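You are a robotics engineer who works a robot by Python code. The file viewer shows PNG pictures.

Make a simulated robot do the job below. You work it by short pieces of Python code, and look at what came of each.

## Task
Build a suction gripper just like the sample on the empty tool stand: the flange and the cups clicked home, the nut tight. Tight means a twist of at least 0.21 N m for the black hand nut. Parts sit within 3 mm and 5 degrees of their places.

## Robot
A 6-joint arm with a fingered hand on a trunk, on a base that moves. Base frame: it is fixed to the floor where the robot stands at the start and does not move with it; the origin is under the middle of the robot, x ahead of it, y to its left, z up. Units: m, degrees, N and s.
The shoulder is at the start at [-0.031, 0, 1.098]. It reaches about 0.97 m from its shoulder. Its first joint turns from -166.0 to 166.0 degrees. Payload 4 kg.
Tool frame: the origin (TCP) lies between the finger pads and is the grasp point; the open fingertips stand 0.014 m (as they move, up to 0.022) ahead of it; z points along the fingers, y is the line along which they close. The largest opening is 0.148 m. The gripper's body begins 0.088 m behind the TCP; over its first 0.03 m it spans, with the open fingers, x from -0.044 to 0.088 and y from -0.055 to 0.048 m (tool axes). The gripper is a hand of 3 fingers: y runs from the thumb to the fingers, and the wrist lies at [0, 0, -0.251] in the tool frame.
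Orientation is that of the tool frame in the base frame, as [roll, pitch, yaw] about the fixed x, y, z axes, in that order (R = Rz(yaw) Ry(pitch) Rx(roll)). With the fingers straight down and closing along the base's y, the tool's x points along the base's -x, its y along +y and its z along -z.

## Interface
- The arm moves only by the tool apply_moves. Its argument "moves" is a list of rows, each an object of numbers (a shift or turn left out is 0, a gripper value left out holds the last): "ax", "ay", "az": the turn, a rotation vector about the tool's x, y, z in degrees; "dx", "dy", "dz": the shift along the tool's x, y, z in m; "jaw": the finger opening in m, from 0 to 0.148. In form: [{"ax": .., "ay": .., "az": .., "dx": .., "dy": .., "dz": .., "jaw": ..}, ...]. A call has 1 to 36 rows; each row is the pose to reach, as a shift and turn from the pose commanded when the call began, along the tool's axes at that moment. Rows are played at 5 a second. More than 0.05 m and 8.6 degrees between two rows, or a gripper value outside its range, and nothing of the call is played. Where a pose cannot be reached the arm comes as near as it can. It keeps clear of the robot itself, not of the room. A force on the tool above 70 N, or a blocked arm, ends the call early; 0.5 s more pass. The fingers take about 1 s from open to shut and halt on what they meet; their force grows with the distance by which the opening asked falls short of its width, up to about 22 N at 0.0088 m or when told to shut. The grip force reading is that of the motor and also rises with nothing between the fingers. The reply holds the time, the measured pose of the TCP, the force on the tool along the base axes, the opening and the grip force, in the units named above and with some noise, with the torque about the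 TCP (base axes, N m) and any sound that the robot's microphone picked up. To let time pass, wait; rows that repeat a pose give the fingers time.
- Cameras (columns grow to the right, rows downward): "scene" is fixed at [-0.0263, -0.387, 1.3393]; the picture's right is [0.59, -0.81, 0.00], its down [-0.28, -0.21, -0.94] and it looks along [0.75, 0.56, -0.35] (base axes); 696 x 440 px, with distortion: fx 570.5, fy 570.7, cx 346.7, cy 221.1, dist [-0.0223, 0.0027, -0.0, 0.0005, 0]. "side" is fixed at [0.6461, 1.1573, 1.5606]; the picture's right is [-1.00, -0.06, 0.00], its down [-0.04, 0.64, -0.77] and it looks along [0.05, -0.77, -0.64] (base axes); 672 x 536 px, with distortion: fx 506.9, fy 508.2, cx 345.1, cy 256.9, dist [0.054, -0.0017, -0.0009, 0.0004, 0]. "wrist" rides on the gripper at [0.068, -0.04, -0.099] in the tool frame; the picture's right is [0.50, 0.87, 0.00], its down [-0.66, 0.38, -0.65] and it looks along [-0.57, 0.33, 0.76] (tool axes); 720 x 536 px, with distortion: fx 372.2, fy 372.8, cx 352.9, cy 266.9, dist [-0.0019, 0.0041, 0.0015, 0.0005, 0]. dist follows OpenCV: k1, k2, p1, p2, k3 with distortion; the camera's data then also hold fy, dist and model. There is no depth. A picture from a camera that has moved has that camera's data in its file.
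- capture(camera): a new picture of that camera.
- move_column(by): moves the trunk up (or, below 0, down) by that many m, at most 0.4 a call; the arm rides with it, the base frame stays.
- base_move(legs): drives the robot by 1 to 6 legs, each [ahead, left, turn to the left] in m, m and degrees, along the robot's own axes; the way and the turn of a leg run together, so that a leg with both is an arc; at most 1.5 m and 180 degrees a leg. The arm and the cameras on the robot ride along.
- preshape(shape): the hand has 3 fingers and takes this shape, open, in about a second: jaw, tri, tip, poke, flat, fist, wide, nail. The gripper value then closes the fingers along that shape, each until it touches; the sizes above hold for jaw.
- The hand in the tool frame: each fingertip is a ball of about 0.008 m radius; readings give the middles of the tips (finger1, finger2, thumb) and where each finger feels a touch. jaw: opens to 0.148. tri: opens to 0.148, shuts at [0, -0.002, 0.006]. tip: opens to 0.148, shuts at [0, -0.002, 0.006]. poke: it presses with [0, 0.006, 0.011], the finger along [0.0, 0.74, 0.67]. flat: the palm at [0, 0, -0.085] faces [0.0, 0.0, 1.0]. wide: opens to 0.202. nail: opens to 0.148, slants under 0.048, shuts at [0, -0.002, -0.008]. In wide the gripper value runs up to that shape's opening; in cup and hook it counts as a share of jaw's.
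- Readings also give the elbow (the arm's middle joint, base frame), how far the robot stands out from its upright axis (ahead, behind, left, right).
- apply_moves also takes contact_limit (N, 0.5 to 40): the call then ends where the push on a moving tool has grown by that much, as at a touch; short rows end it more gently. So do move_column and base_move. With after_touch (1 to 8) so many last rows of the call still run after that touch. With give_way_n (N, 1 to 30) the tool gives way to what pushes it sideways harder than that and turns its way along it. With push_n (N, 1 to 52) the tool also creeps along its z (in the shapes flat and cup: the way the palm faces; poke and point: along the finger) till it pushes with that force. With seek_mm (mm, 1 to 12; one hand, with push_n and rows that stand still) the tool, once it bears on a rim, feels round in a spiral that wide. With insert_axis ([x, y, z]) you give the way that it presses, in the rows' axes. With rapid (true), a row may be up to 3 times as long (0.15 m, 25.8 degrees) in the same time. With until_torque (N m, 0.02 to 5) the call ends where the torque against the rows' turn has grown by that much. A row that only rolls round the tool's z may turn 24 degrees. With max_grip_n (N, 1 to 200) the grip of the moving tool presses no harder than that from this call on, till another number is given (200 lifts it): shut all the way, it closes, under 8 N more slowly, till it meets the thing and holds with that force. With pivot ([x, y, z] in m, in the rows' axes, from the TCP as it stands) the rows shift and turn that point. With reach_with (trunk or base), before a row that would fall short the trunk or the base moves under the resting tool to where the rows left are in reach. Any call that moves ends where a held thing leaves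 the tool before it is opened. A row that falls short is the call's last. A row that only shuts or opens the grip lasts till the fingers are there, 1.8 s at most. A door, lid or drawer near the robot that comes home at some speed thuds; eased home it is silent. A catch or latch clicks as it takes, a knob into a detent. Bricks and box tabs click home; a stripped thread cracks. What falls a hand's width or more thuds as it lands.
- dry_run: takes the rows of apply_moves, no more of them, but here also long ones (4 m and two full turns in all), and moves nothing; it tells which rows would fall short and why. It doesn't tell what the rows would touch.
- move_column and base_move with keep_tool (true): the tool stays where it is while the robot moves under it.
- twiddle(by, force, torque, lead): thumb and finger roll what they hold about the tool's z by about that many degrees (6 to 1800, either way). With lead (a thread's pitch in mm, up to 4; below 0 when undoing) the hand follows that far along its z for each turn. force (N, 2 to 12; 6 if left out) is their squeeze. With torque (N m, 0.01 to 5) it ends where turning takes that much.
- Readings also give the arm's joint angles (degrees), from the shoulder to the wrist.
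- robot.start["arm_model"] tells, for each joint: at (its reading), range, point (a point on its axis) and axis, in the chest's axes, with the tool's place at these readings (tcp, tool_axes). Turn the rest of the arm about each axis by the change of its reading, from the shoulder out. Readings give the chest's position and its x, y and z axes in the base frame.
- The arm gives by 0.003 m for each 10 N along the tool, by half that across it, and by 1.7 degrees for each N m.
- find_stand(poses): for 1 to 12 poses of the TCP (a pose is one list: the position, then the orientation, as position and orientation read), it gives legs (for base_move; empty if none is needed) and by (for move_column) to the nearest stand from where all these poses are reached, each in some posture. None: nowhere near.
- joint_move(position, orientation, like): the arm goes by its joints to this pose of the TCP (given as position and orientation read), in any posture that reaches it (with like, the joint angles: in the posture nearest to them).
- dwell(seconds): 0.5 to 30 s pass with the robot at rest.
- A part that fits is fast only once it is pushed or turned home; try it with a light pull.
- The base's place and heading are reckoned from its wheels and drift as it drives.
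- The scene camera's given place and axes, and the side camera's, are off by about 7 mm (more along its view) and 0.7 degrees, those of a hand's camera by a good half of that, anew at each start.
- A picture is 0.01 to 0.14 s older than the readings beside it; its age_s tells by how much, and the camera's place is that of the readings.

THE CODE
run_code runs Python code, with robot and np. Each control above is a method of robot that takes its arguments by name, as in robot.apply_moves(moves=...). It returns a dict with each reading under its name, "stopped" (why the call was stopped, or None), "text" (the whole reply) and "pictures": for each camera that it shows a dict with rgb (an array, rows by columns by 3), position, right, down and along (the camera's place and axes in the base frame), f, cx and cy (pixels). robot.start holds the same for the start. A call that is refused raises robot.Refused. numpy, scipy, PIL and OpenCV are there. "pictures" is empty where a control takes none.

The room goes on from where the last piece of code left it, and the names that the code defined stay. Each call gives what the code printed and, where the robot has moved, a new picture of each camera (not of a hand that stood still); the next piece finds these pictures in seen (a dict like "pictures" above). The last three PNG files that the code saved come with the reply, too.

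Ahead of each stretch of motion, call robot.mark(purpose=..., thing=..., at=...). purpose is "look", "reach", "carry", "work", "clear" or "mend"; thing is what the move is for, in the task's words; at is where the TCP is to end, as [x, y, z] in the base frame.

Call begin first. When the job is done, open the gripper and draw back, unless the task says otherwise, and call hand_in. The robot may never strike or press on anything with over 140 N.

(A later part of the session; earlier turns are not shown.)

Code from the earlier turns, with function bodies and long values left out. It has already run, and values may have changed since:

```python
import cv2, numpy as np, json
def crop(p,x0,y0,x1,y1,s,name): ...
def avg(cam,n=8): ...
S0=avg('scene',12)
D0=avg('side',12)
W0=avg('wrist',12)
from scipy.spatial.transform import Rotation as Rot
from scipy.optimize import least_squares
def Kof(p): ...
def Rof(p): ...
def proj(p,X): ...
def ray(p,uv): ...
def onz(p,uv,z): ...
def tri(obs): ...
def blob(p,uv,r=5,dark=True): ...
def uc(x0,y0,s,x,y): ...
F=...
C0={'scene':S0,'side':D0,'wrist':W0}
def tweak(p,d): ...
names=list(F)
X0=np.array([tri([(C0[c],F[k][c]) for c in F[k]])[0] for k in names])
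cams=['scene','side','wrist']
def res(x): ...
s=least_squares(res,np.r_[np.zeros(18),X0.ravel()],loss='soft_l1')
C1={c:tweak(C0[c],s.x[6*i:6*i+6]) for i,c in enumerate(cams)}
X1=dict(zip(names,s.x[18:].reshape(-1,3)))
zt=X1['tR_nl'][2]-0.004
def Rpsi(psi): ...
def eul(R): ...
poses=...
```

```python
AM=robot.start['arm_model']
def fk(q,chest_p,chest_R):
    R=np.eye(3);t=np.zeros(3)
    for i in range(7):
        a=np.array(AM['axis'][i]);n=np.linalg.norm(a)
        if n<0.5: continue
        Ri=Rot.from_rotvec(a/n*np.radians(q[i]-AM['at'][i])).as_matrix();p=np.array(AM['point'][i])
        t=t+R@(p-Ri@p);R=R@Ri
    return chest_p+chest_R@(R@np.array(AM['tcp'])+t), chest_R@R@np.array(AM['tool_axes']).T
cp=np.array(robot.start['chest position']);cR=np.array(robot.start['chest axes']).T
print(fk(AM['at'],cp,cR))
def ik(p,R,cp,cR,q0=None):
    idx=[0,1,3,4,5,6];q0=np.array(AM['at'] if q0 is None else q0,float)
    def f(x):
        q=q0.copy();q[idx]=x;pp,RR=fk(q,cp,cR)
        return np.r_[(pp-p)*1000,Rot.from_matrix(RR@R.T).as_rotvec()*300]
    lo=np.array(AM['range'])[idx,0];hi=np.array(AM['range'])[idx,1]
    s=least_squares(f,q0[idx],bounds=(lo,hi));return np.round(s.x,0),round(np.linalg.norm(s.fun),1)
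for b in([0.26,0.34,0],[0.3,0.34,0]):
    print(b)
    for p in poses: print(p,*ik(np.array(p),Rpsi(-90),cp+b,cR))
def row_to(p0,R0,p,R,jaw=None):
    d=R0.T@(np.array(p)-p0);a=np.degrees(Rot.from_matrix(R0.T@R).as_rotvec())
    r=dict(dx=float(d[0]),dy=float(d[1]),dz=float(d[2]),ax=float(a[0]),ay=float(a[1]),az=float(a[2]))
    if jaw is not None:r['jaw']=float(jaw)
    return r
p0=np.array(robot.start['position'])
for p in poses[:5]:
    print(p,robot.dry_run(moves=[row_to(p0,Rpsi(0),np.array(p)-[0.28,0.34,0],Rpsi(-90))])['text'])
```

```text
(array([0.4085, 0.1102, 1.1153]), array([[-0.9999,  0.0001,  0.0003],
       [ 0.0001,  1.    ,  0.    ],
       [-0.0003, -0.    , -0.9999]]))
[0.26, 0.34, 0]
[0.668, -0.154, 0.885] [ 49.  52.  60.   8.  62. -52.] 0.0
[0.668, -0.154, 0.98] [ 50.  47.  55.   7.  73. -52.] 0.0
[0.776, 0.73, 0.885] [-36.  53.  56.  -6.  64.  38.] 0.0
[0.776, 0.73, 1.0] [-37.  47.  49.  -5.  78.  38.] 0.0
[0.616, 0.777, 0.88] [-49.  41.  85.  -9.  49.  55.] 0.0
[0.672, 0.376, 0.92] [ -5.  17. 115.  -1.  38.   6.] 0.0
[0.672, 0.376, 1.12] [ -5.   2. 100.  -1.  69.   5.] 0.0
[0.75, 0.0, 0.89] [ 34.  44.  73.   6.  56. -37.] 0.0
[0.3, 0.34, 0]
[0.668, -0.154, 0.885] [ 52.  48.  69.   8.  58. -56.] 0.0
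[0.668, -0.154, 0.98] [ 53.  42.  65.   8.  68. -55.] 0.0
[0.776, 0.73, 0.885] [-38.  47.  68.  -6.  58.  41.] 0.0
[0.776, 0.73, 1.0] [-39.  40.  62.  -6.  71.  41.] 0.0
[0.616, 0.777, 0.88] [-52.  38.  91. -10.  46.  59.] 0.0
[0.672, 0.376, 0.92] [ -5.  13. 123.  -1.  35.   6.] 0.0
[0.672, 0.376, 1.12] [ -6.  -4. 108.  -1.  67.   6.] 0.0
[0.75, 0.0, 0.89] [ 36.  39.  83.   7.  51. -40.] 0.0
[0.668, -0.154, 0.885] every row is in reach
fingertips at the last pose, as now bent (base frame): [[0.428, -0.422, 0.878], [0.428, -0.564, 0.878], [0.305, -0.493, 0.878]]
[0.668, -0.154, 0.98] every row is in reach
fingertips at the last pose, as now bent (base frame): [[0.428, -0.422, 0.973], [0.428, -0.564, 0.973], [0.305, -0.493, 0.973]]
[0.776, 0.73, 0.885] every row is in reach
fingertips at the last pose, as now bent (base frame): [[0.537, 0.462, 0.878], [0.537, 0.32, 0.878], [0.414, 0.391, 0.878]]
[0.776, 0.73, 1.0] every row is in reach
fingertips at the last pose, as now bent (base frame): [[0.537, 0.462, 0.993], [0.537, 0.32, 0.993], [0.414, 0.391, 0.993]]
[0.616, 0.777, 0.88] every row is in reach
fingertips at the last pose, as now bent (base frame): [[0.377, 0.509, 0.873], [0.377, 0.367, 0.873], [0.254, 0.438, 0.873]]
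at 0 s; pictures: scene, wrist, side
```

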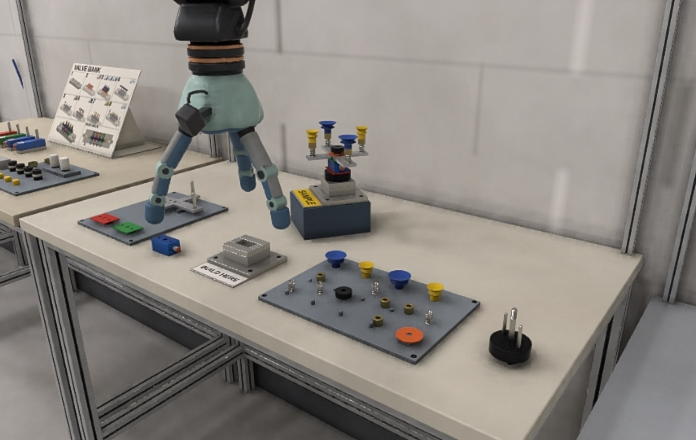

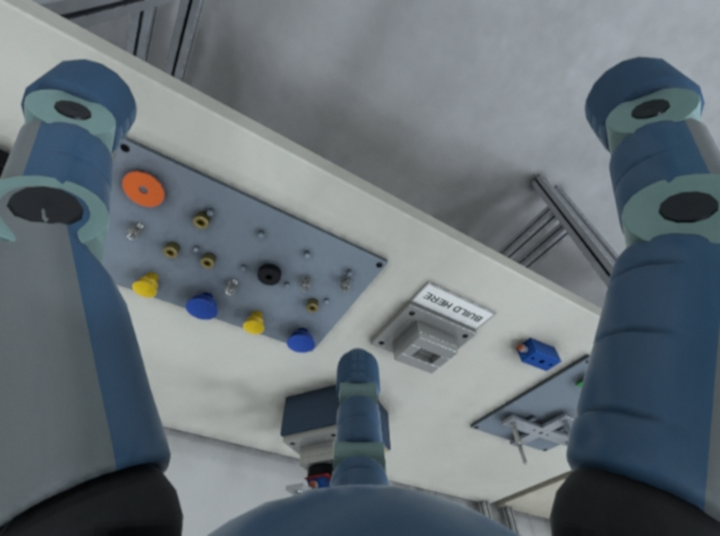

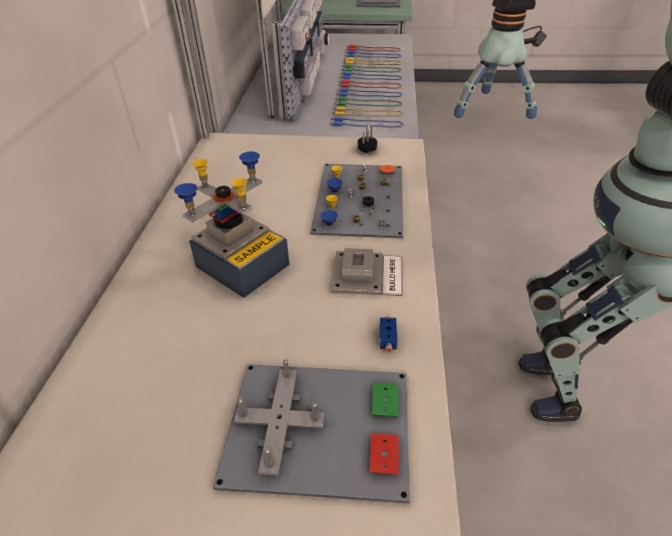

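```python
robot.mark(purpose='reach',thing='flange',at=[0.68,0.44,1.116])
r=robot.base_move(legs=[[0.27,0.33,0]]); print(r['text'])
last=r
S1=avg('scene',8); D1=avg('side',8); W1=avg('wrist',10)
print({k:v for k,v in W1.items() if k!='rgb'})
crop(W1,0,0,720,536,2,'a.png')
```

```text
clock: 3.5
position: [0.6799, 0.4397, 1.1144]
orientation: [-180.0, 0.0, -180.0]
force: [-0.8, -1.6, -1.3]
moment: [0.06, -0.02, 0.03]
gripper_width: 0.148
finger_force: 0.1
shape: jaw
fingertips: [[0.0711, 0.0411, 0.0066], [-0.0713, 0.0419, 0.0063], [-0.0006, -0.0818, 0.0065]]
joint angles: [-15.6, 3.7, 0.0, 99.1, -2.5, 68.7, -73.7]
elbow: [0.3566, 0.3472, 1.4553]
trunk travel left (down, up): [-0.25, 0.067]
robot x, y, heading: [0.2727, 0.3357, 0.1]
stands out: [0.49, 0.293, 0.334, 0.26]
chest position: [0.2114, 0.3301, 1.1022]
chest axes: [[0.9881, -0.0001, -0.1538], [0.0002, 1.0, 0.0005], [0.1538, -0.0006, 0.9881]]
{'position': array([0.6115, 0.4016, 1.2139]), 'right': array([-0.5009,  0.8655,  0.    ]), 'down': array([0.6543, 0.3788, 0.6546]), 'along': array([ 0.5666,  0.3279, -0.756 ]), 'f': 372.2, 'cx': 352.9, 'cy': 266.9, 'fy': 372.8, 'dist': array([-0.0019,  0.0041,  0.0015,  0.0005,  0.    ]), 'model': 'radial', 'age_s': 0.05}
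at 4 s; pictures: scene, wrist, side, a.png
```

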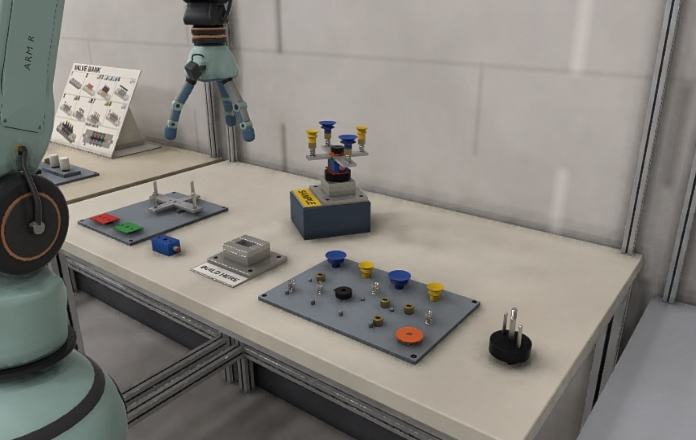

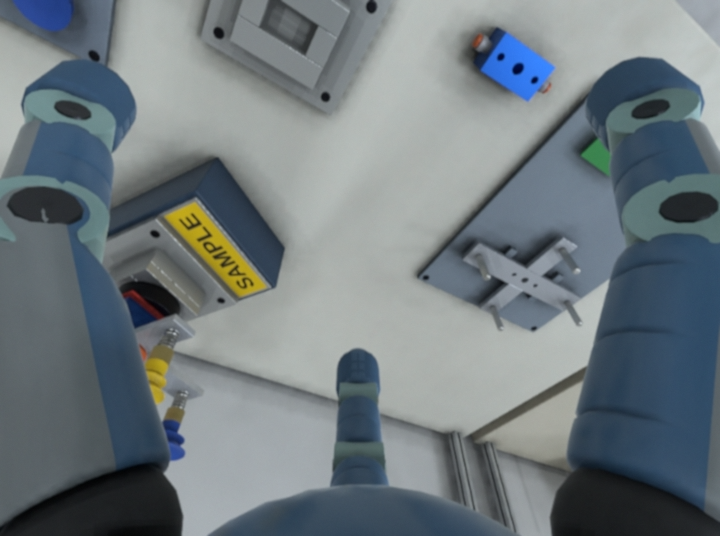

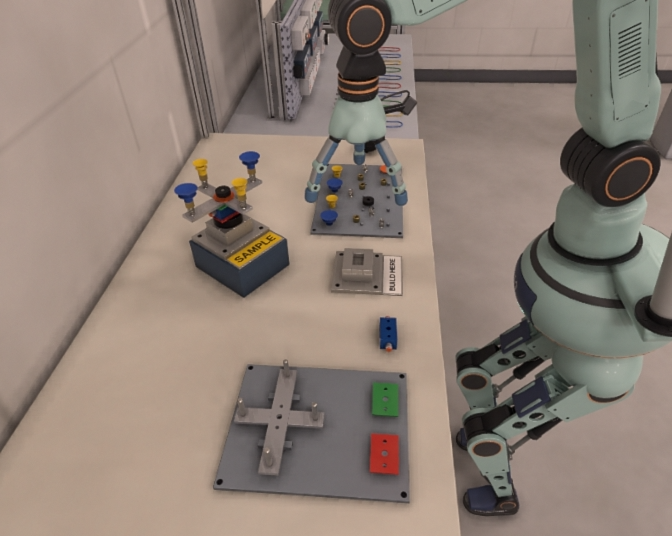

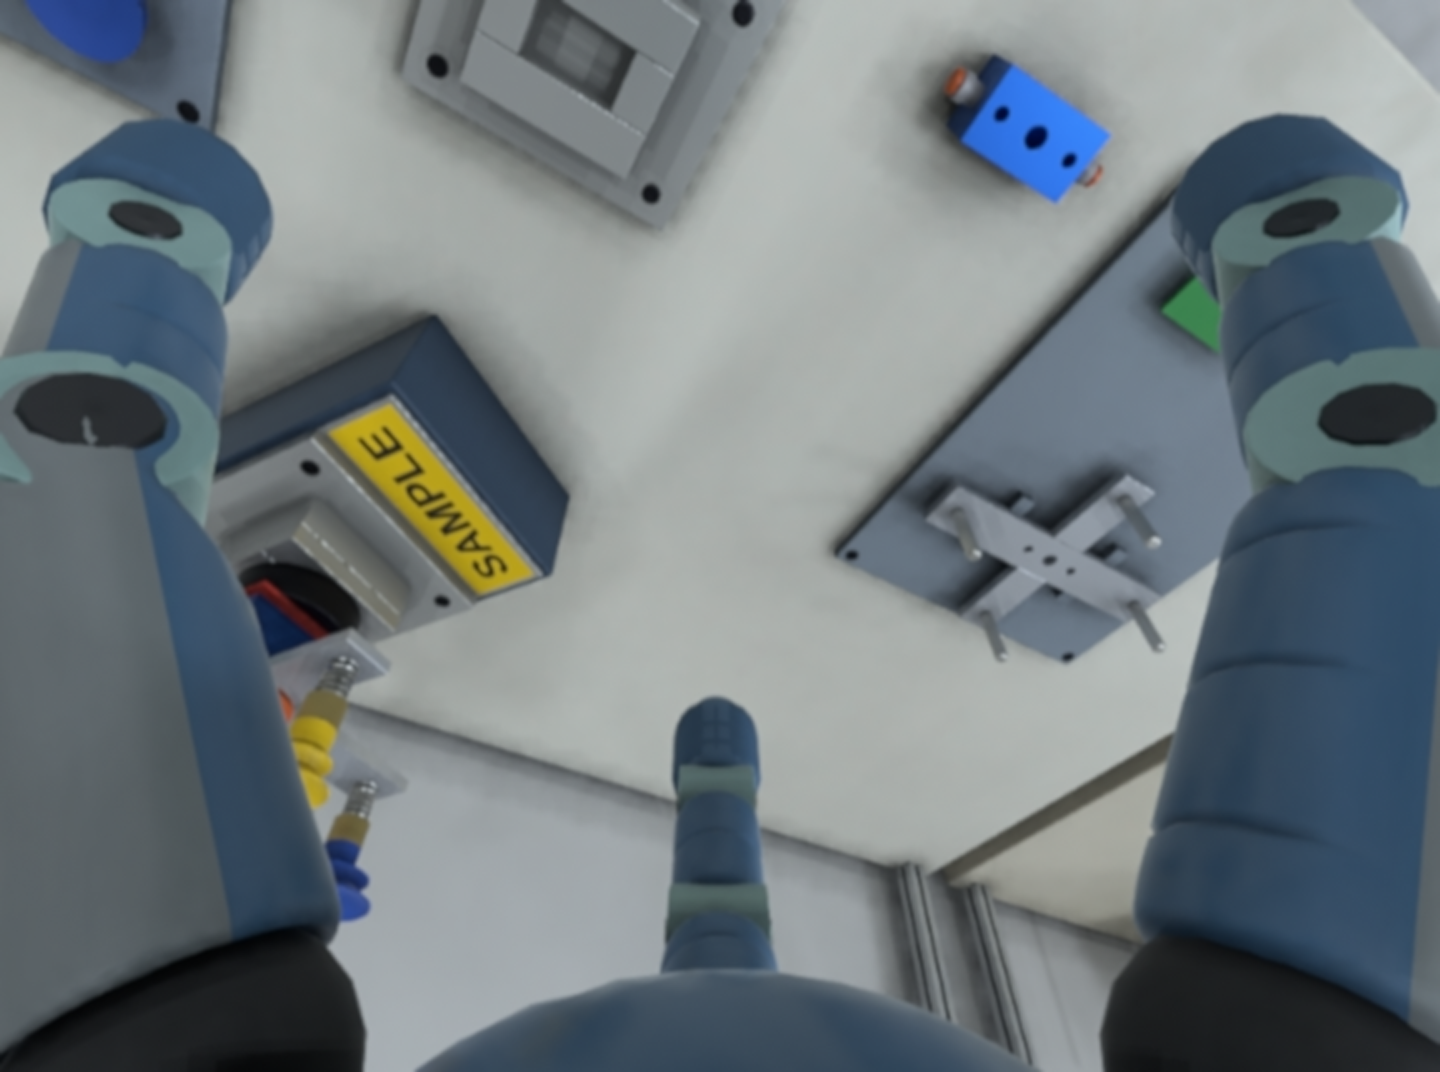

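```python
ps=[robot.capture(camera='wrist')['pictures']['wrist'] for i in range(12)]
print(np.array([p['position'] for p in ps])); print(np.array([p['along'] for p in ps]).std(0),np.array([p['right'] for p in ps]).std(0))
print(robot.start['text'][:100])
crop(W1,190,0,400,125,6,'a.png');crop(W1,410,220,610,345,6,'b.png');crop(W1,460,15,570,115,9,'c.png')
```

```text
[[0.6115 0.4016 1.2139]
 [0.6115 0.4016 1.2139]
 [0.6115 0.4016 1.2139]
 [0.6115 0.4016 1.2139]
 [0.6115 0.4016 1.2139]
 [0.6115 0.4016 1.2139]
 [0.6115 0.4016 1.2139]
 [0.6115 0.4016 1.2139]
 [0.6115 0.4016 1.2139]
 [0.6115 0.4016 1.2139]
 [0.6115 0.4016 1.2139]
 [0.6115 0.4016 1.2139]]
[0. 0. 0.] [0. 0. 0.]
clock: 0.0
position: [0.4086, 0.1087, 1.116]
orientation: [-180.0, 0.0, -180.0]
force: [0.3, 0.0, 0.
at 4 s; pictures: a.png, b.png, c.png
```

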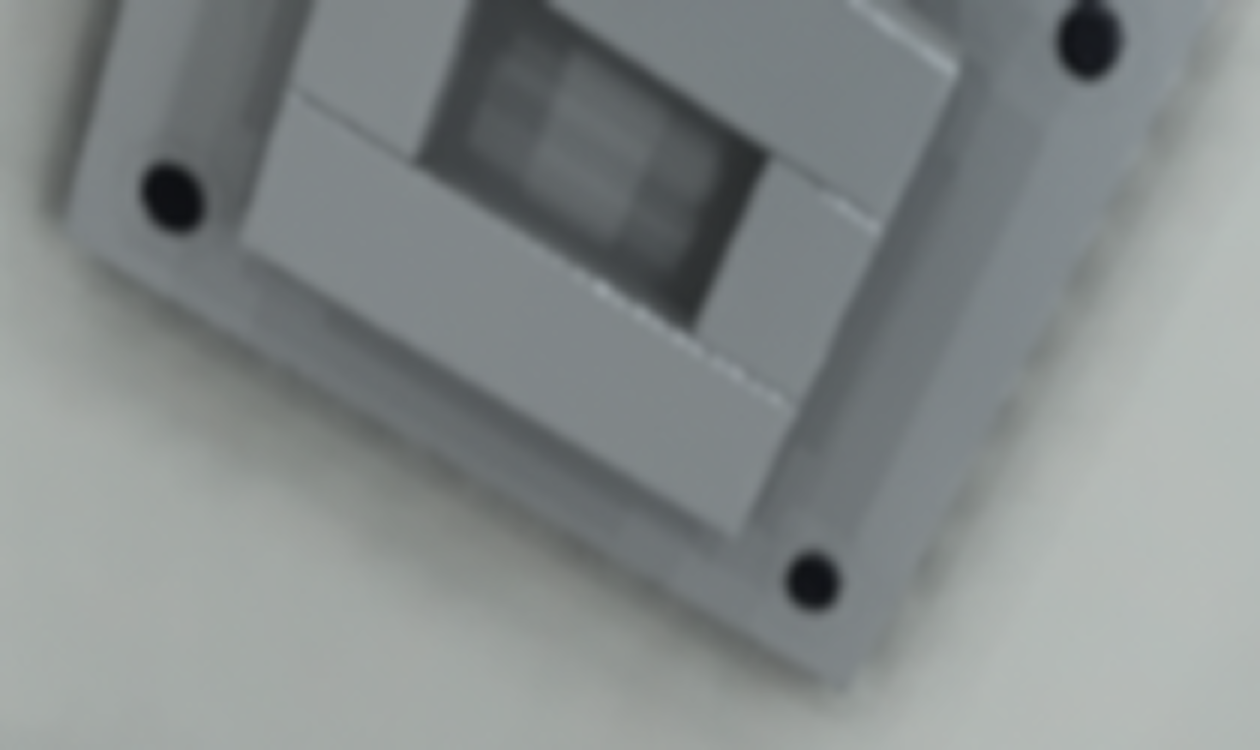

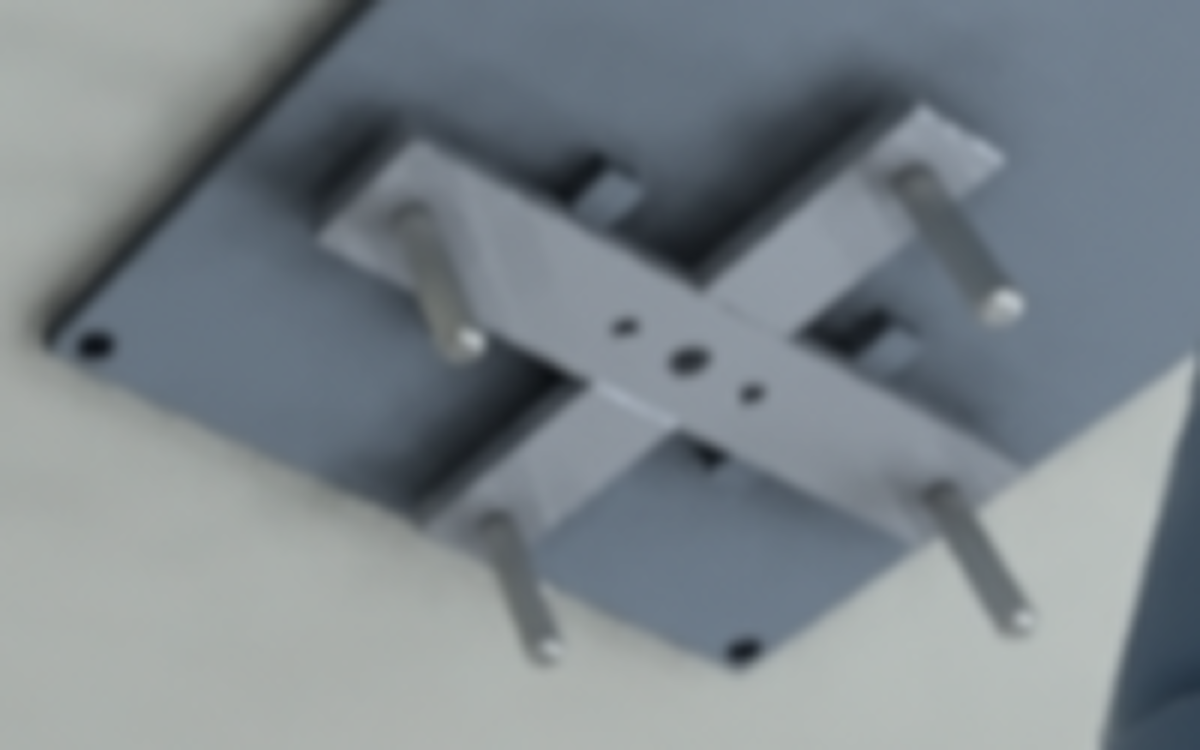

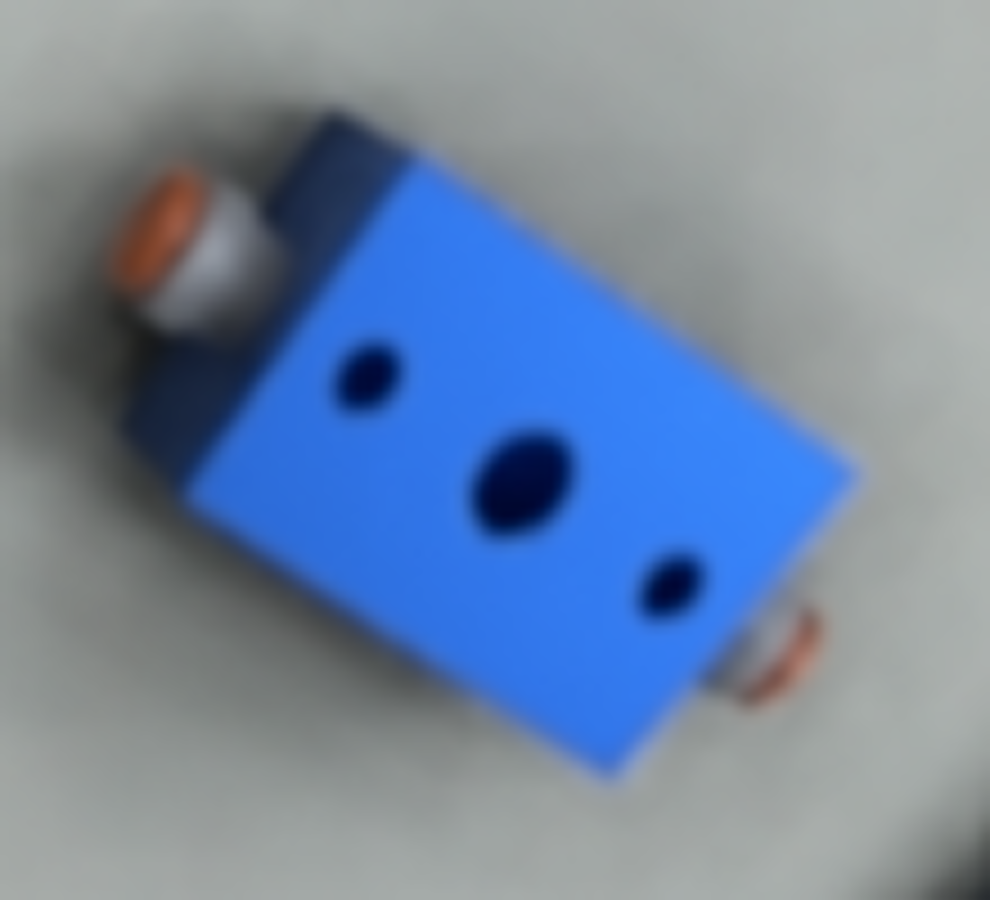

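```python
# general bundle adjustment
PICS={'scene':S1,'side':D1,'w0':W0,'w1':W1}
OBS={}   # name -> {pic:uv}
for k in F:
    if k=='post_r': continue
    OBS[k]={('w0' if c=='wrist' else c):np.array(v) for c,v in F[k].items()}
del OBS['tL_fr']['w0']
def add(name,pic,uv,r=None):
    uv=np.array(uv,float)
    if r: uv=blob(PICS[pic],uv,r)
    OBS.setdefault(name,{})[pic]=uv
add('st_fr','w1',(218.5,32.5),9);add('st_nl','w1',(371,6.5));OBS['st_nl']['w1']=uc(190,0,6,1089,41)
add('st_fl','w1',(325,96.5),8);add('st_fl','side',uc(300,115,6,225,1020),4)
add('tL_fr','w1',(425.5,277),5);add('tL_fl','w1',uc(410,220,6,743,651))
add('cross','w1',uc(410,220,6,689,360),5);add('blue','w1',uc(460,15,9,523,483),8)
add('tR_fl','w1',(94,55),8);add('tR_fl','side',uc(300,115,6,84,690),3)
add('sa_nr','w1',(154.5,233.5),7);add('sa_nl','w1',(221,300),6)
add('sa_nr','side',uc(168,145,10,930,827),3);add('sa_nl','side',uc(168,145,10,568,1059),3)
add('sa_nr','scene',uc(295,112,11,357,963),3);add('sa_nl','scene',uc(295,112,11,225,819),3)
add('cr_h1','w1',uc(410,220,6,625,327),4);add('cr_h2','w1',uc(410,220,6,752,392),4)
add('cr_h1','side',uc(200,300,5,407,531),3);add('cr_h2','side',uc(200,300,5,386,637),3)
add('bl_h1','w1',uc(460,15,9,368,376),6);add('bl_h2','w1',uc(460,15,9,672,585),6)
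add('bl_h1','side',uc(200,300,5,941,105));add('bl_h2','side',uc(200,300,5,945,181))
PLANES=[['tR_nl','tR_nr','tR_fr','tR_fl','tL_nl','tL_nr','tL_fr','tL_fl'],['st_nl','st_nr','st_fr','st_fl'],['blue','bl_h1','bl_h2'],['cross','cr_h1','cr_h2']]
HE=np.zeros(6)
def he(p,h=None):
    h=HE if h is None else h
    R=Rof(p); q=dict(p); q['position']=p['position']+R.T@h[:3]
    R2=Rot.from_rotvec(h[3:6]).as_matrix().T@R
    q['right'],q['down'],q['along']=R2; return q
XP={}; CAM={}; BX={}
def BA(verbose=True,wn=0.0003):
    global HE,CAM,XP
    pics=list(PICS); nm=[k for k in OBS if len(OBS[k])>=2]
    X0=np.array([XP[k] if k in XP else tri([(CAM.get(c,PICS[c]),OBS[k][c]) for c in OBS[k]])[0] for k in nm])
    npar=6+6*len(pics)
    idx={c:[i for i,k in enumerate(nm) if c in OBS[k]] for c in pics}
    uv={c:np.array([OBS[nm[i]][c] for i in idx[c]]) for c in pics}
    def cams(x):
        return {c:tweak(he(PICS[c],x[:6]) if c[0]=='w' else PICS[c],x[6+6*i:12+6*i]) for i,c in enumerate(pics)}
    def res(x):
        cs=cams(x);X=x[npar:].reshape(-1,3);r=[]
        for c in pics:
            if idx[c]: r.append(((np.atleast_2d(proj(cs[c],X[idx[c]]))-uv[c])/(0.35 if c[0]=='w' else 0.25)).ravel())
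        r.append(x[:3]/0.003);r.append(x[3:6]/np.radians(0.35))
        for i,c in enumerate(pics):
            d=x[6+6*i:12+6*i]
            if c=='w0': sg=np.r_[0.005,0.005,0.0005,np.radians([0.05,0.05,0.4])]
            elif c[0]=='w': sg=np.r_[[wn]*3,np.radians([0.05]*3)]
            else: sg=np.r_[[0.008]*3,np.radians([0.6]*3)]
            r.append(d/sg)
        for g in PLANES:
            z=np.array([X[nm.index(k),2] for k in g if k in nm]); r.append((z-z.mean())/0.0002)
        return np.concatenate(r)
    x0=np.r_[HE,np.concatenate([BX.get(c,np.zeros(6)) for c in pics]),X0.ravel()]
    s=least_squares(res,x0,loss='soft_l1',x_scale=0.001)
    HE=s.x[:6].copy();CAM=cams(s.x);XP=dict(zip(nm,s.x[npar:].reshape(-1,3)))
    for i,c in enumerate(pics): BX[c]=s.x[6+6*i:12+6*i]
    cov=np.linalg.pinv(s.jac.T@s.jac);sd=np.sqrt(np.diag(cov))
    print('cost',round(s.cost,1),'HE mm',HE[:3]*1e3,'deg',np.degrees(HE[3:]),'sd',sd[:3]*1e3,np.degrees(sd[3:6]))
    if verbose:
        for c in pics: print(c,BX[c][:3]*1e3,np.degrees(BX[c][3:]))
    for j,k in enumerate(nm):
        e={c:np.round(proj(CAM[c],XP[k])-OBS[k][c],1) for c in OBS[k]}
        bad={c:v for c,v in e.items() if np.abs(v).max()>0.6}
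        if verbose or bad: print(k,XP[k],np.round(sd[npar+3*j:npar+3*j+3]*1e3,1),bad)
BA()
for nme,a,b in[('dowA',(360,236),(476,212)),('dowB',(507,362),(338,308)),('baseA',(343,445),(468,428)),('baseB',(490,575),(334,522)),('baseC',(418,512),(406,482)),('top',(443,185),(413,165))]:
    print(nme,tri([(CAM['scene'],uc(470,290,10,*a)),(CAM['side'],uc(345,115,18,*b))]))
print('swap')
for nme,a,b in[('dowA',(360,236),(338,308)),('dowB',(507,362),(476,212)),('baseA',(343,445),(334,522)),('baseB',(490,575),(468,428))]:
    print(nme,tri([(CAM['scene'],uc(470,290,10,*a)),(CAM['side'],uc(345,115,18,*b))]))
```

```text
cost 8.6 HE mm [-0.8678 -0.6315 -1.0861] deg [-0.0814 -0.3308  0.0942] sd [2.9731 2.8504 3.0377] [0.1782 0.2167 0.2046]
scene [ 5.7299  2.2052 -5.4371] [-0.334   0.7799  0.3936]
side [-0.6464 14.9029  1.9372] [ 0.043  -0.2982  0.1867]
w0 [-0.5054  1.5596  0.1476] [ 0.0061 -0.0101  0.1275]
w1 [-0.0038 -0.0183 -0.0479] [-0.0075  0.0073 -0.0066]
tR_nl [0.5847 0.2468 0.863 ] [3.2 3.1 4.2] {}
tR_nr [ 0.5819 -0.0501  0.863 ] [3.7 4.  4.2] {}
tR_fr [ 0.7776 -0.0516  0.863 ] [4.1 4.2 4.2] {}
st_nl [0.6361 0.4293 0.8649] [3.1 3.2 4.2] {}
st_nr [0.6352 0.3324 0.8649] [3.2 3.1 4.2] {}
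st_fr [0.7118 0.3317 0.8649] [3.3 3.2 4.2] {}
tL_nl [0.5905 0.8381 0.863 ] [3.5 4.9 4.2] {}
tL_nr [0.5885 0.642  0.863 ] [3.2 3.9 4.2] {}
tL_fr [0.845  0.6397 0.863 ] [3.8 4.1 4.2] {}
tL_fl [0.847  0.8356 0.863 ] [4.1 5.  4.2] {}
fl_top [ 0.6714 -0.1551  0.9336] [4.1 4.6 3.9] {}
s_nut [0.9362 0.3586 1.0367] [4.1 3.6 3.5] {}
washer [ 0.613  -0.0237  0.8731] [3.7 3.9 4.1] {}
nut [0.6596 0.1333 0.8767] [3.4 3.4 4.1] {}
blue [0.6114 0.5528 0.8807] [3.1 3.5 4.1] {}
green [0.6164 0.6938 0.8721] [3.3 4.2 4.2] {}
red [0.6171 0.7852 0.8723] [3.4 4.6 4.2] {}
cross [0.7782 0.7382 0.8768] [3.7 4.5 4.1] {}
st_fl [0.7128 0.4285 0.8649] [3.2 3.3 4.2] {}
tR_fl [0.7808 0.2451 0.863 ] [3.5 3.4 4.2] {}
sa_nr [0.8771 0.3407 0.9357] [3.8 3.4 3.8] {}
sa_nl [0.9331 0.4195 0.9358] [4.  3.6 3.9] {}
cr_h1 [0.778  0.7202 0.8767] [3.6 4.4 4.1] {}
cr_h2 [0.7783 0.7566 0.8768] [3.7 4.6 4.1] {}
bl_h1 [0.6119 0.5347 0.8807] [3.1 3.5 4.1] {}
bl_h2 [0.6106 0.5711 0.8807] [3.1 3.6 4.1] {}
dowA (array([ 0.6606, -0.1484,  0.93  ]), [array([ 0.37, -0.46]), array([0.16, 0.26])])
dowB (array([ 0.6819, -0.1642,  0.9054]), [array([ 0.54, -0.67]), array([0.23, 0.37])])
baseA (array([ 0.6615, -0.1484,  0.8949]), [array([-0.15,  0.18]), array([-0.07, -0.1 ])])
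baseB (array([ 0.6824, -0.165 ,  0.8692]), [array([ 0.09, -0.11]), array([0.04, 0.06])])
baseC (array([ 0.6714, -0.1567,  0.8815]), [array([-0.32,  0.37]), array([-0.14, -0.21])])
top (array([ 0.6711, -0.1552,  0.9349]), [array([ 0.05, -0.07]), array([0.02, 0.04])])
swap
dowA (array([ 0.6815, -0.141 ,  0.9173]), [array([ 0.28, -0.35]), array([0.12, 0.2 ])])
dowB (array([ 0.6606, -0.171 ,  0.9186]), [array([ 0.64, -0.79]), array([0.26, 0.43])])
baseA (array([ 0.682 , -0.1414,  0.8818]), [array([-0.11,  0.13]), array([-0.05, -0.07])])
baseB (array([ 0.6615, -0.1714,  0.8829]), [array([ 0.05, -0.05]), array([0.02, 0.03])])
at 4 s; pictures: none, as the robot has not moved
```

```python
MOUNT=np.array([0.068,-0.0395,-0.099])
Rct=Rof(W1)@Rpsi(0)   # rows: cam axes in tool frame
LOG=[]
def tool_from_cam(p):
    R=Rof(p).T@Rct
    return p['position']-R@MOUNT,R
def psi_of(R):
    return np.degrees(np.arctan2(-R[0,1],R[1,1]))
CMD=[tool_from_cam(W1)[0],Rpsi(0)]
JAW=0.148
def show(r,full=False):
    global last
    last=r
    s=''
    for k in('clock','position','orientation','force','moment','gripper_width','finger_force','fingertips'):
        s+=f"{k}={r.get(k)} "
    print(s)
    known=('clock','position','orientation','force','moment','gripper_width','finger_force','shape','fingertips','joint angles','elbow','trunk travel','robot x','stands out','chest')
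    for l in r['text'].split('\n'):
        if full or not l.startswith(known): print('   >',l)
    if r['stopped']: print('   STOPPED',r['stopped'])
    if r['pictures'].get('wrist') is not None:
        p,R=tool_from_cam(r['pictures']['wrist']);LOG.append((np.array(r['position']),p,R,CMD[0].copy()))
        print('   cam-tcp',p,'psi',round(psi_of(R),2),'zaxis',R[:,2],'cmd',CMD[0],round(psi_of(CMD[1]),2))
def smooth(pts,rad):
    pts=[np.array(p,float) for p in pts];out=[pts[0]]
    for i in range(1,len(pts)-1):
        a,b,c=pts[i-1],pts[i],pts[i+1];la=np.linalg.norm(b-a);lc=np.linalg.norm(c-b)
        ra=min(rad,la*(0.5 if i>1 else 0.6));rc=min(rad,lc*(0.5 if i<len(pts)-2 else 0.6))
        s=b+(a-b)/la*ra;e=b+(c-b)/lc*rc
        for t in np.linspace(0,1,15): out.append((1-t)**2*s+2*t*(1-t)*b+t*t*e)
    out.append(pts[-1]);return np.array(out)
def plan(way,R1=None,jaw=None,vmax=0.045,acc=0.014,rad=0.06,turn=(0.0,1.0),jspan=(0.0,1.0),vend=None,v0=None):
    p0,R0=CMD;R1=R0 if R1 is None else R1
    P=smooth([p0]+list(way),rad);s=np.r_[0,np.cumsum(np.linalg.norm(np.diff(P,axis=0),axis=1))];L=max(s[-1],1e-9)
    rv=Rot.from_matrix(R0.T@R1).as_rotvec();ang=np.degrees(np.linalg.norm(rv))
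    def ss(u,sp):
        t=np.clip((u-sp[0])/(sp[1]-sp[0]),0,1);return 0.5*t+0.5*t*t*(3-2*t)
    g=np.linspace(0,L,600)
    v=np.minimum(vmax,np.minimum(np.sqrt(2*acc*g+(v0 or 0.3*acc)**2),np.sqrt(2*acc*(L-g)+(vend or 0.3*acc)**2)))
    if ang>0.1:
        da=np.gradient(ss(g/L,turn)*ang,g);v=np.minimum(v,7.8/np.maximum(da,1e-6))
    t=np.r_[0,np.cumsum(np.diff(g)/(0.5*(v[1:]+v[:-1])))];n=max(1,int(np.ceil(t[-1])))
    out=[]
    for i in range(1,n+1):
        si=np.interp(t[-1]*i/n,t,g);p=np.array([np.interp(si,s,P[:,k]) for k in range(3)])
        R=R0@Rot.from_rotvec(rv*ss(si/L,turn)).as_matrix()
        j=None if jaw is None else JAW+(jaw-JAW)*ss(si/L,jspan)
        out.append((p,R,j))
    return out
def play(seq,**kw):
    global JAW
    p0,R0=CMD;rows=[];lj=JAW
    jl=[j for _,_,j in seq if j is not None]
    for p,R,j in seq:
        # leave out tiny steps of the opening
        if j is not None and j!=jl[-1] and (abs(j-lj)<0.0035 or abs(j-jl[-1])<0.0035): j=None
        if j is not None: lj=j
        rows.append(row_to(p0,R0,p,R,j))
    r=robot.apply_moves(moves=rows,**kw)
    JAW=lj
    if r['stopped'] or 'push_n' in kw or 'give_way_n' in kw:
        p,R=tool_from_cam(r['pictures']['wrist']);CMD[0]=p;CMD[1]=R if 'give_way_n' in kw else seq[-1][1]
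    else: CMD[0]=np.array(seq[-1][0],float);CMD[1]=seq[-1][1]
    show(r);return r
def go(way,psi=None,jaw=None,kw={},**k):
    return play(plan(way,None if psi is None else Rpsi(psi),jaw,**k),**kw)
robot.mark(purpose='reach',thing='flange',at=[0.67,-0.155,0.88])
r=go([[0.675,0.17,1.075]],psi=-70,jaw=0.12)
W2=avg('wrist',10);crop(W2,0,0,720,536,2,'a.png')
```

```text
clock=6.4 position=[0.6755, 0.1697, 1.0749] orientation=[-180.0, -0.1, 110.1] force=[-0.4, 0.2, 0.1] moment=[0.01, 0.0, 0.02] gripper_width=0.1184 finger_force=0.0 fingertips=[[0.0571, 0.0329, 0.006], [-0.057, 0.0333, 0.0065], [-0.0001, -0.0663, 0.0057]] 
   > joints allow a turn about the tool's z of: [210.0, -120.0]
at 6 s; pictures: scene, wrist, side, a.png
```

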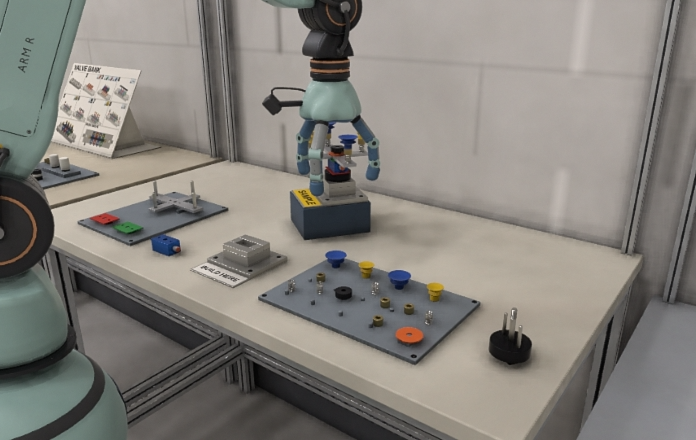

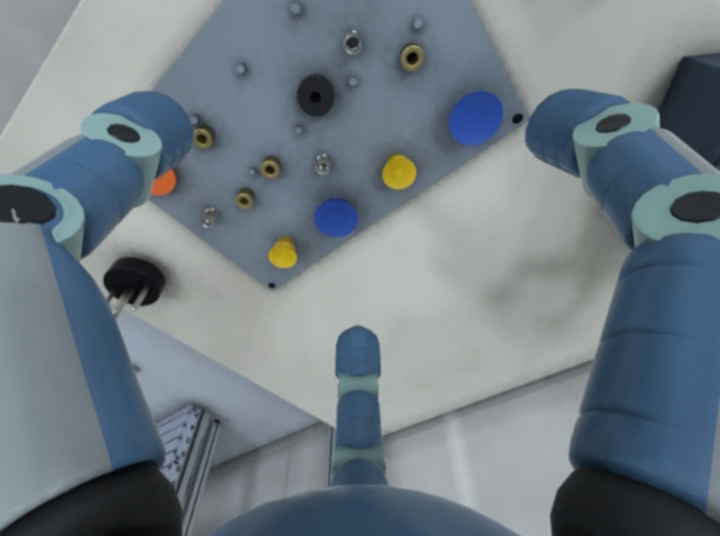

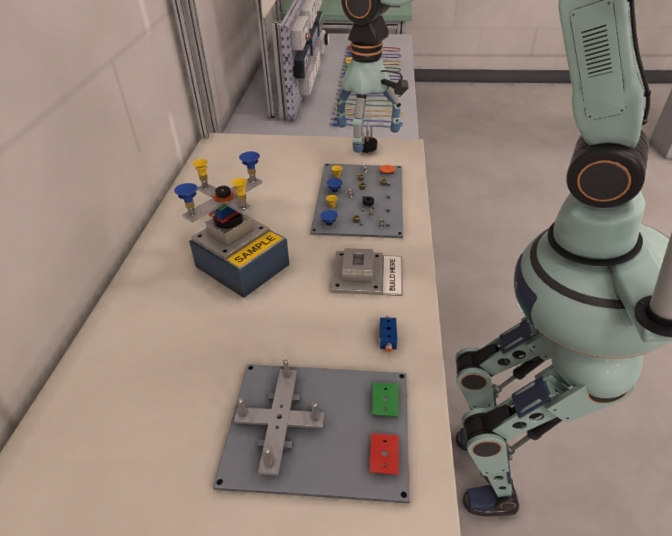

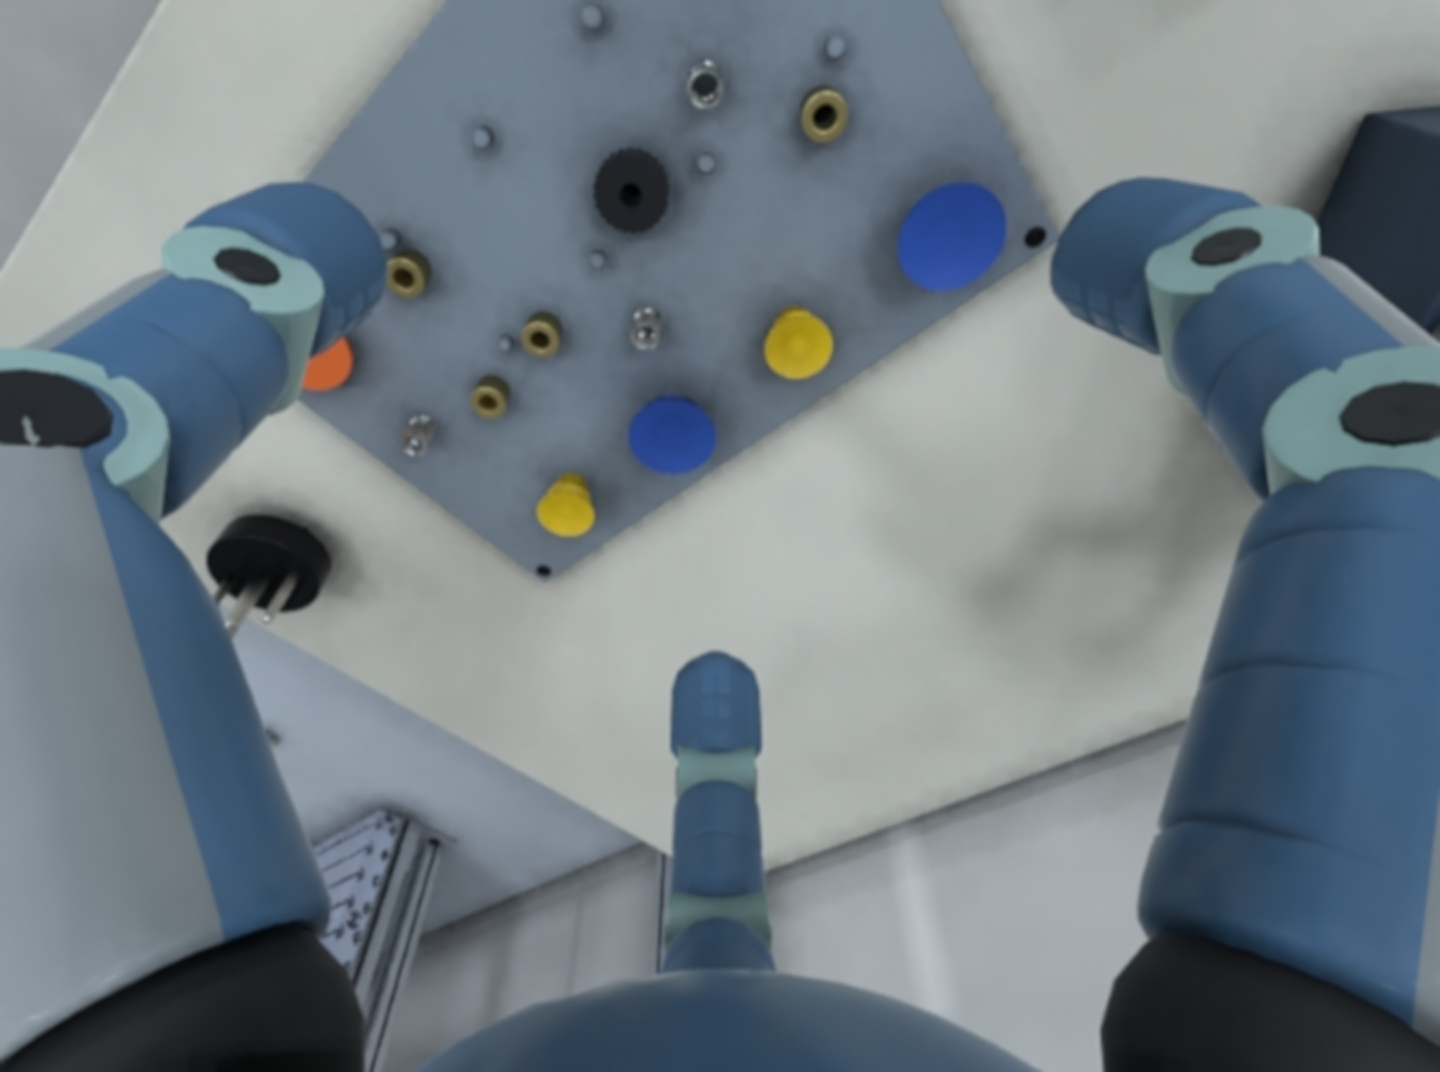

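```python
def wcap(): return robot.capture(camera='wrist')['pictures']['wrist']
def show(r,full=False):
    global last
    last=r
    s=''
    for k in('clock','position','orientation','force','moment','gripper_width','finger_force','fingertips'):
        s+=f"{k}={r.get(k)} "
    print(s)
    known=('clock','position','orientation','force:','moment','gripper_width','finger_force','shape','fingertips:','joint angles','elbow','trunk travel','robot x','stands out','chest','joints allow')
    for l in r['text'].split('\n'):
        if full or not l.startswith(known): print('   >',l)
    if r['stopped']: print('   STOPPED',r['stopped'])
    p,R=tool_from_cam(wcap());LOG.append((np.array(r['position']),p,R,CMD[0].copy()))
    print('   cam-tcp',p,'psi',round(psi_of(R),2),'zaxis',R[:,2],'cmd',CMD[0],round(psi_of(CMD[1]),2))
def play(seq,**kw):
    global JAW
    p0,R0=CMD;rows=[];lj=JAW
    jl=[j for _,_,j in seq if j is not None]
    for p,R,j in seq:
        if j is not None and j!=jl[-1] and (abs(j-lj)<0.0035 or abs(j-jl[-1])<0.0035): j=None
        if j is not None: lj=j
        rows.append(row_to(p0,R0,p,R,j))
    r=robot.apply_moves(moves=rows,**kw)
    JAW=lj
    if r['stopped'] or 'push_n' in kw or 'give_way_n' in kw:
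        p,R=tool_from_cam(wcap());CMD[0]=p;CMD[1]=R if 'give_way_n' in kw else seq[-1][1]
    else: CMD[0]=np.array(seq[-1][0],float);CMD[1]=seq[-1][1]
    show(r);return r
show(last,True)
PICS['w2']=W2
add('tR_fl','w2',(517,118),8);add('tR_fr','w2',(271.5,285),5)
def cblob(p,uv,r,f):
    im=p['rgb'].astype(float);m=f(im[...,0],im[...,1],im[...,2]);u,v=int(uv[0]),int(uv[1])
    y0=max(v-r,0);x0=max(u-r,0)
    w=m[y0:v+r+1,x0:u+r+1];n,lab=cv2.connectedComponents(w.astype(np.uint8));l=lab[v-y0,u-x0]
    yy,xx=np.nonzero(lab==l);return np.array([xx.mean()+x0,yy.mean()+y0]),len(xx)
crop(W2,180,0,440,130,5,'a.png');crop(W2,90,110,350,320,5,'b.png');crop(S1,275,245,450,350,7,'c.png')
```

```text
clock=6.4 position=[0.6755, 0.1697, 1.0749] orientation=[-180.0, -0.1, 110.1] force=[-0.4, 0.2, 0.1] moment=[0.01, 0.0, 0.02] gripper_width=0.1184 finger_force=0.0 fingertips=[[0.0571, 0.0329, 0.006], [-0.057, 0.0333, 0.0065], [-0.0001, -0.0663, 0.0057]] 
   > clock: 6.4
   > position: [0.6755, 0.1697, 1.0749]
   > orientation: [-180.0, -0.1, 110.1]
   > force: [-0.4, 0.2, 0.1]
   > moment: [0.01, 0.0, 0.02]
   > gripper_width: 0.1184
   > finger_force: 0.0
   > shape: jaw
   > fingertips: [[0.0571, 0.0329, 0.006], [-0.057, 0.0333, 0.0065], [-0.0001, -0.0663, 0.0057]]
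   > joint angles: [22.4, 7.6, 0.0, 100.9, 3.8, 63.4, -44.0]
   > elbow: [0.3789, 0.2961, 1.4464]
   > joints allow a turn about the tool's z of: [210.0, -120.0]
   > trunk travel left (down, up): [-0.25, 0.067]
   > robot x, y, heading: [0.2729, 0.336, 0.1]
   > stands out: [0.473, 0.293, 0.335, 0.26]
   > chest position: [0.2122, 0.3313, 1.1036]
   > chest axes: [[0.9881, -0.0003, -0.1541], [0.0003, 1.0, -0.0001], [0.1541, 0.0001, 0.9881]]
   cam-tcp [0.6757 0.1702 1.0745] psi -69.99 zaxis [-0.0024  0.0031 -1.    ] cmd [0.675 0.17  1.075] -70.0
at 6 s; pictures: a.png, b.png, c.png
```

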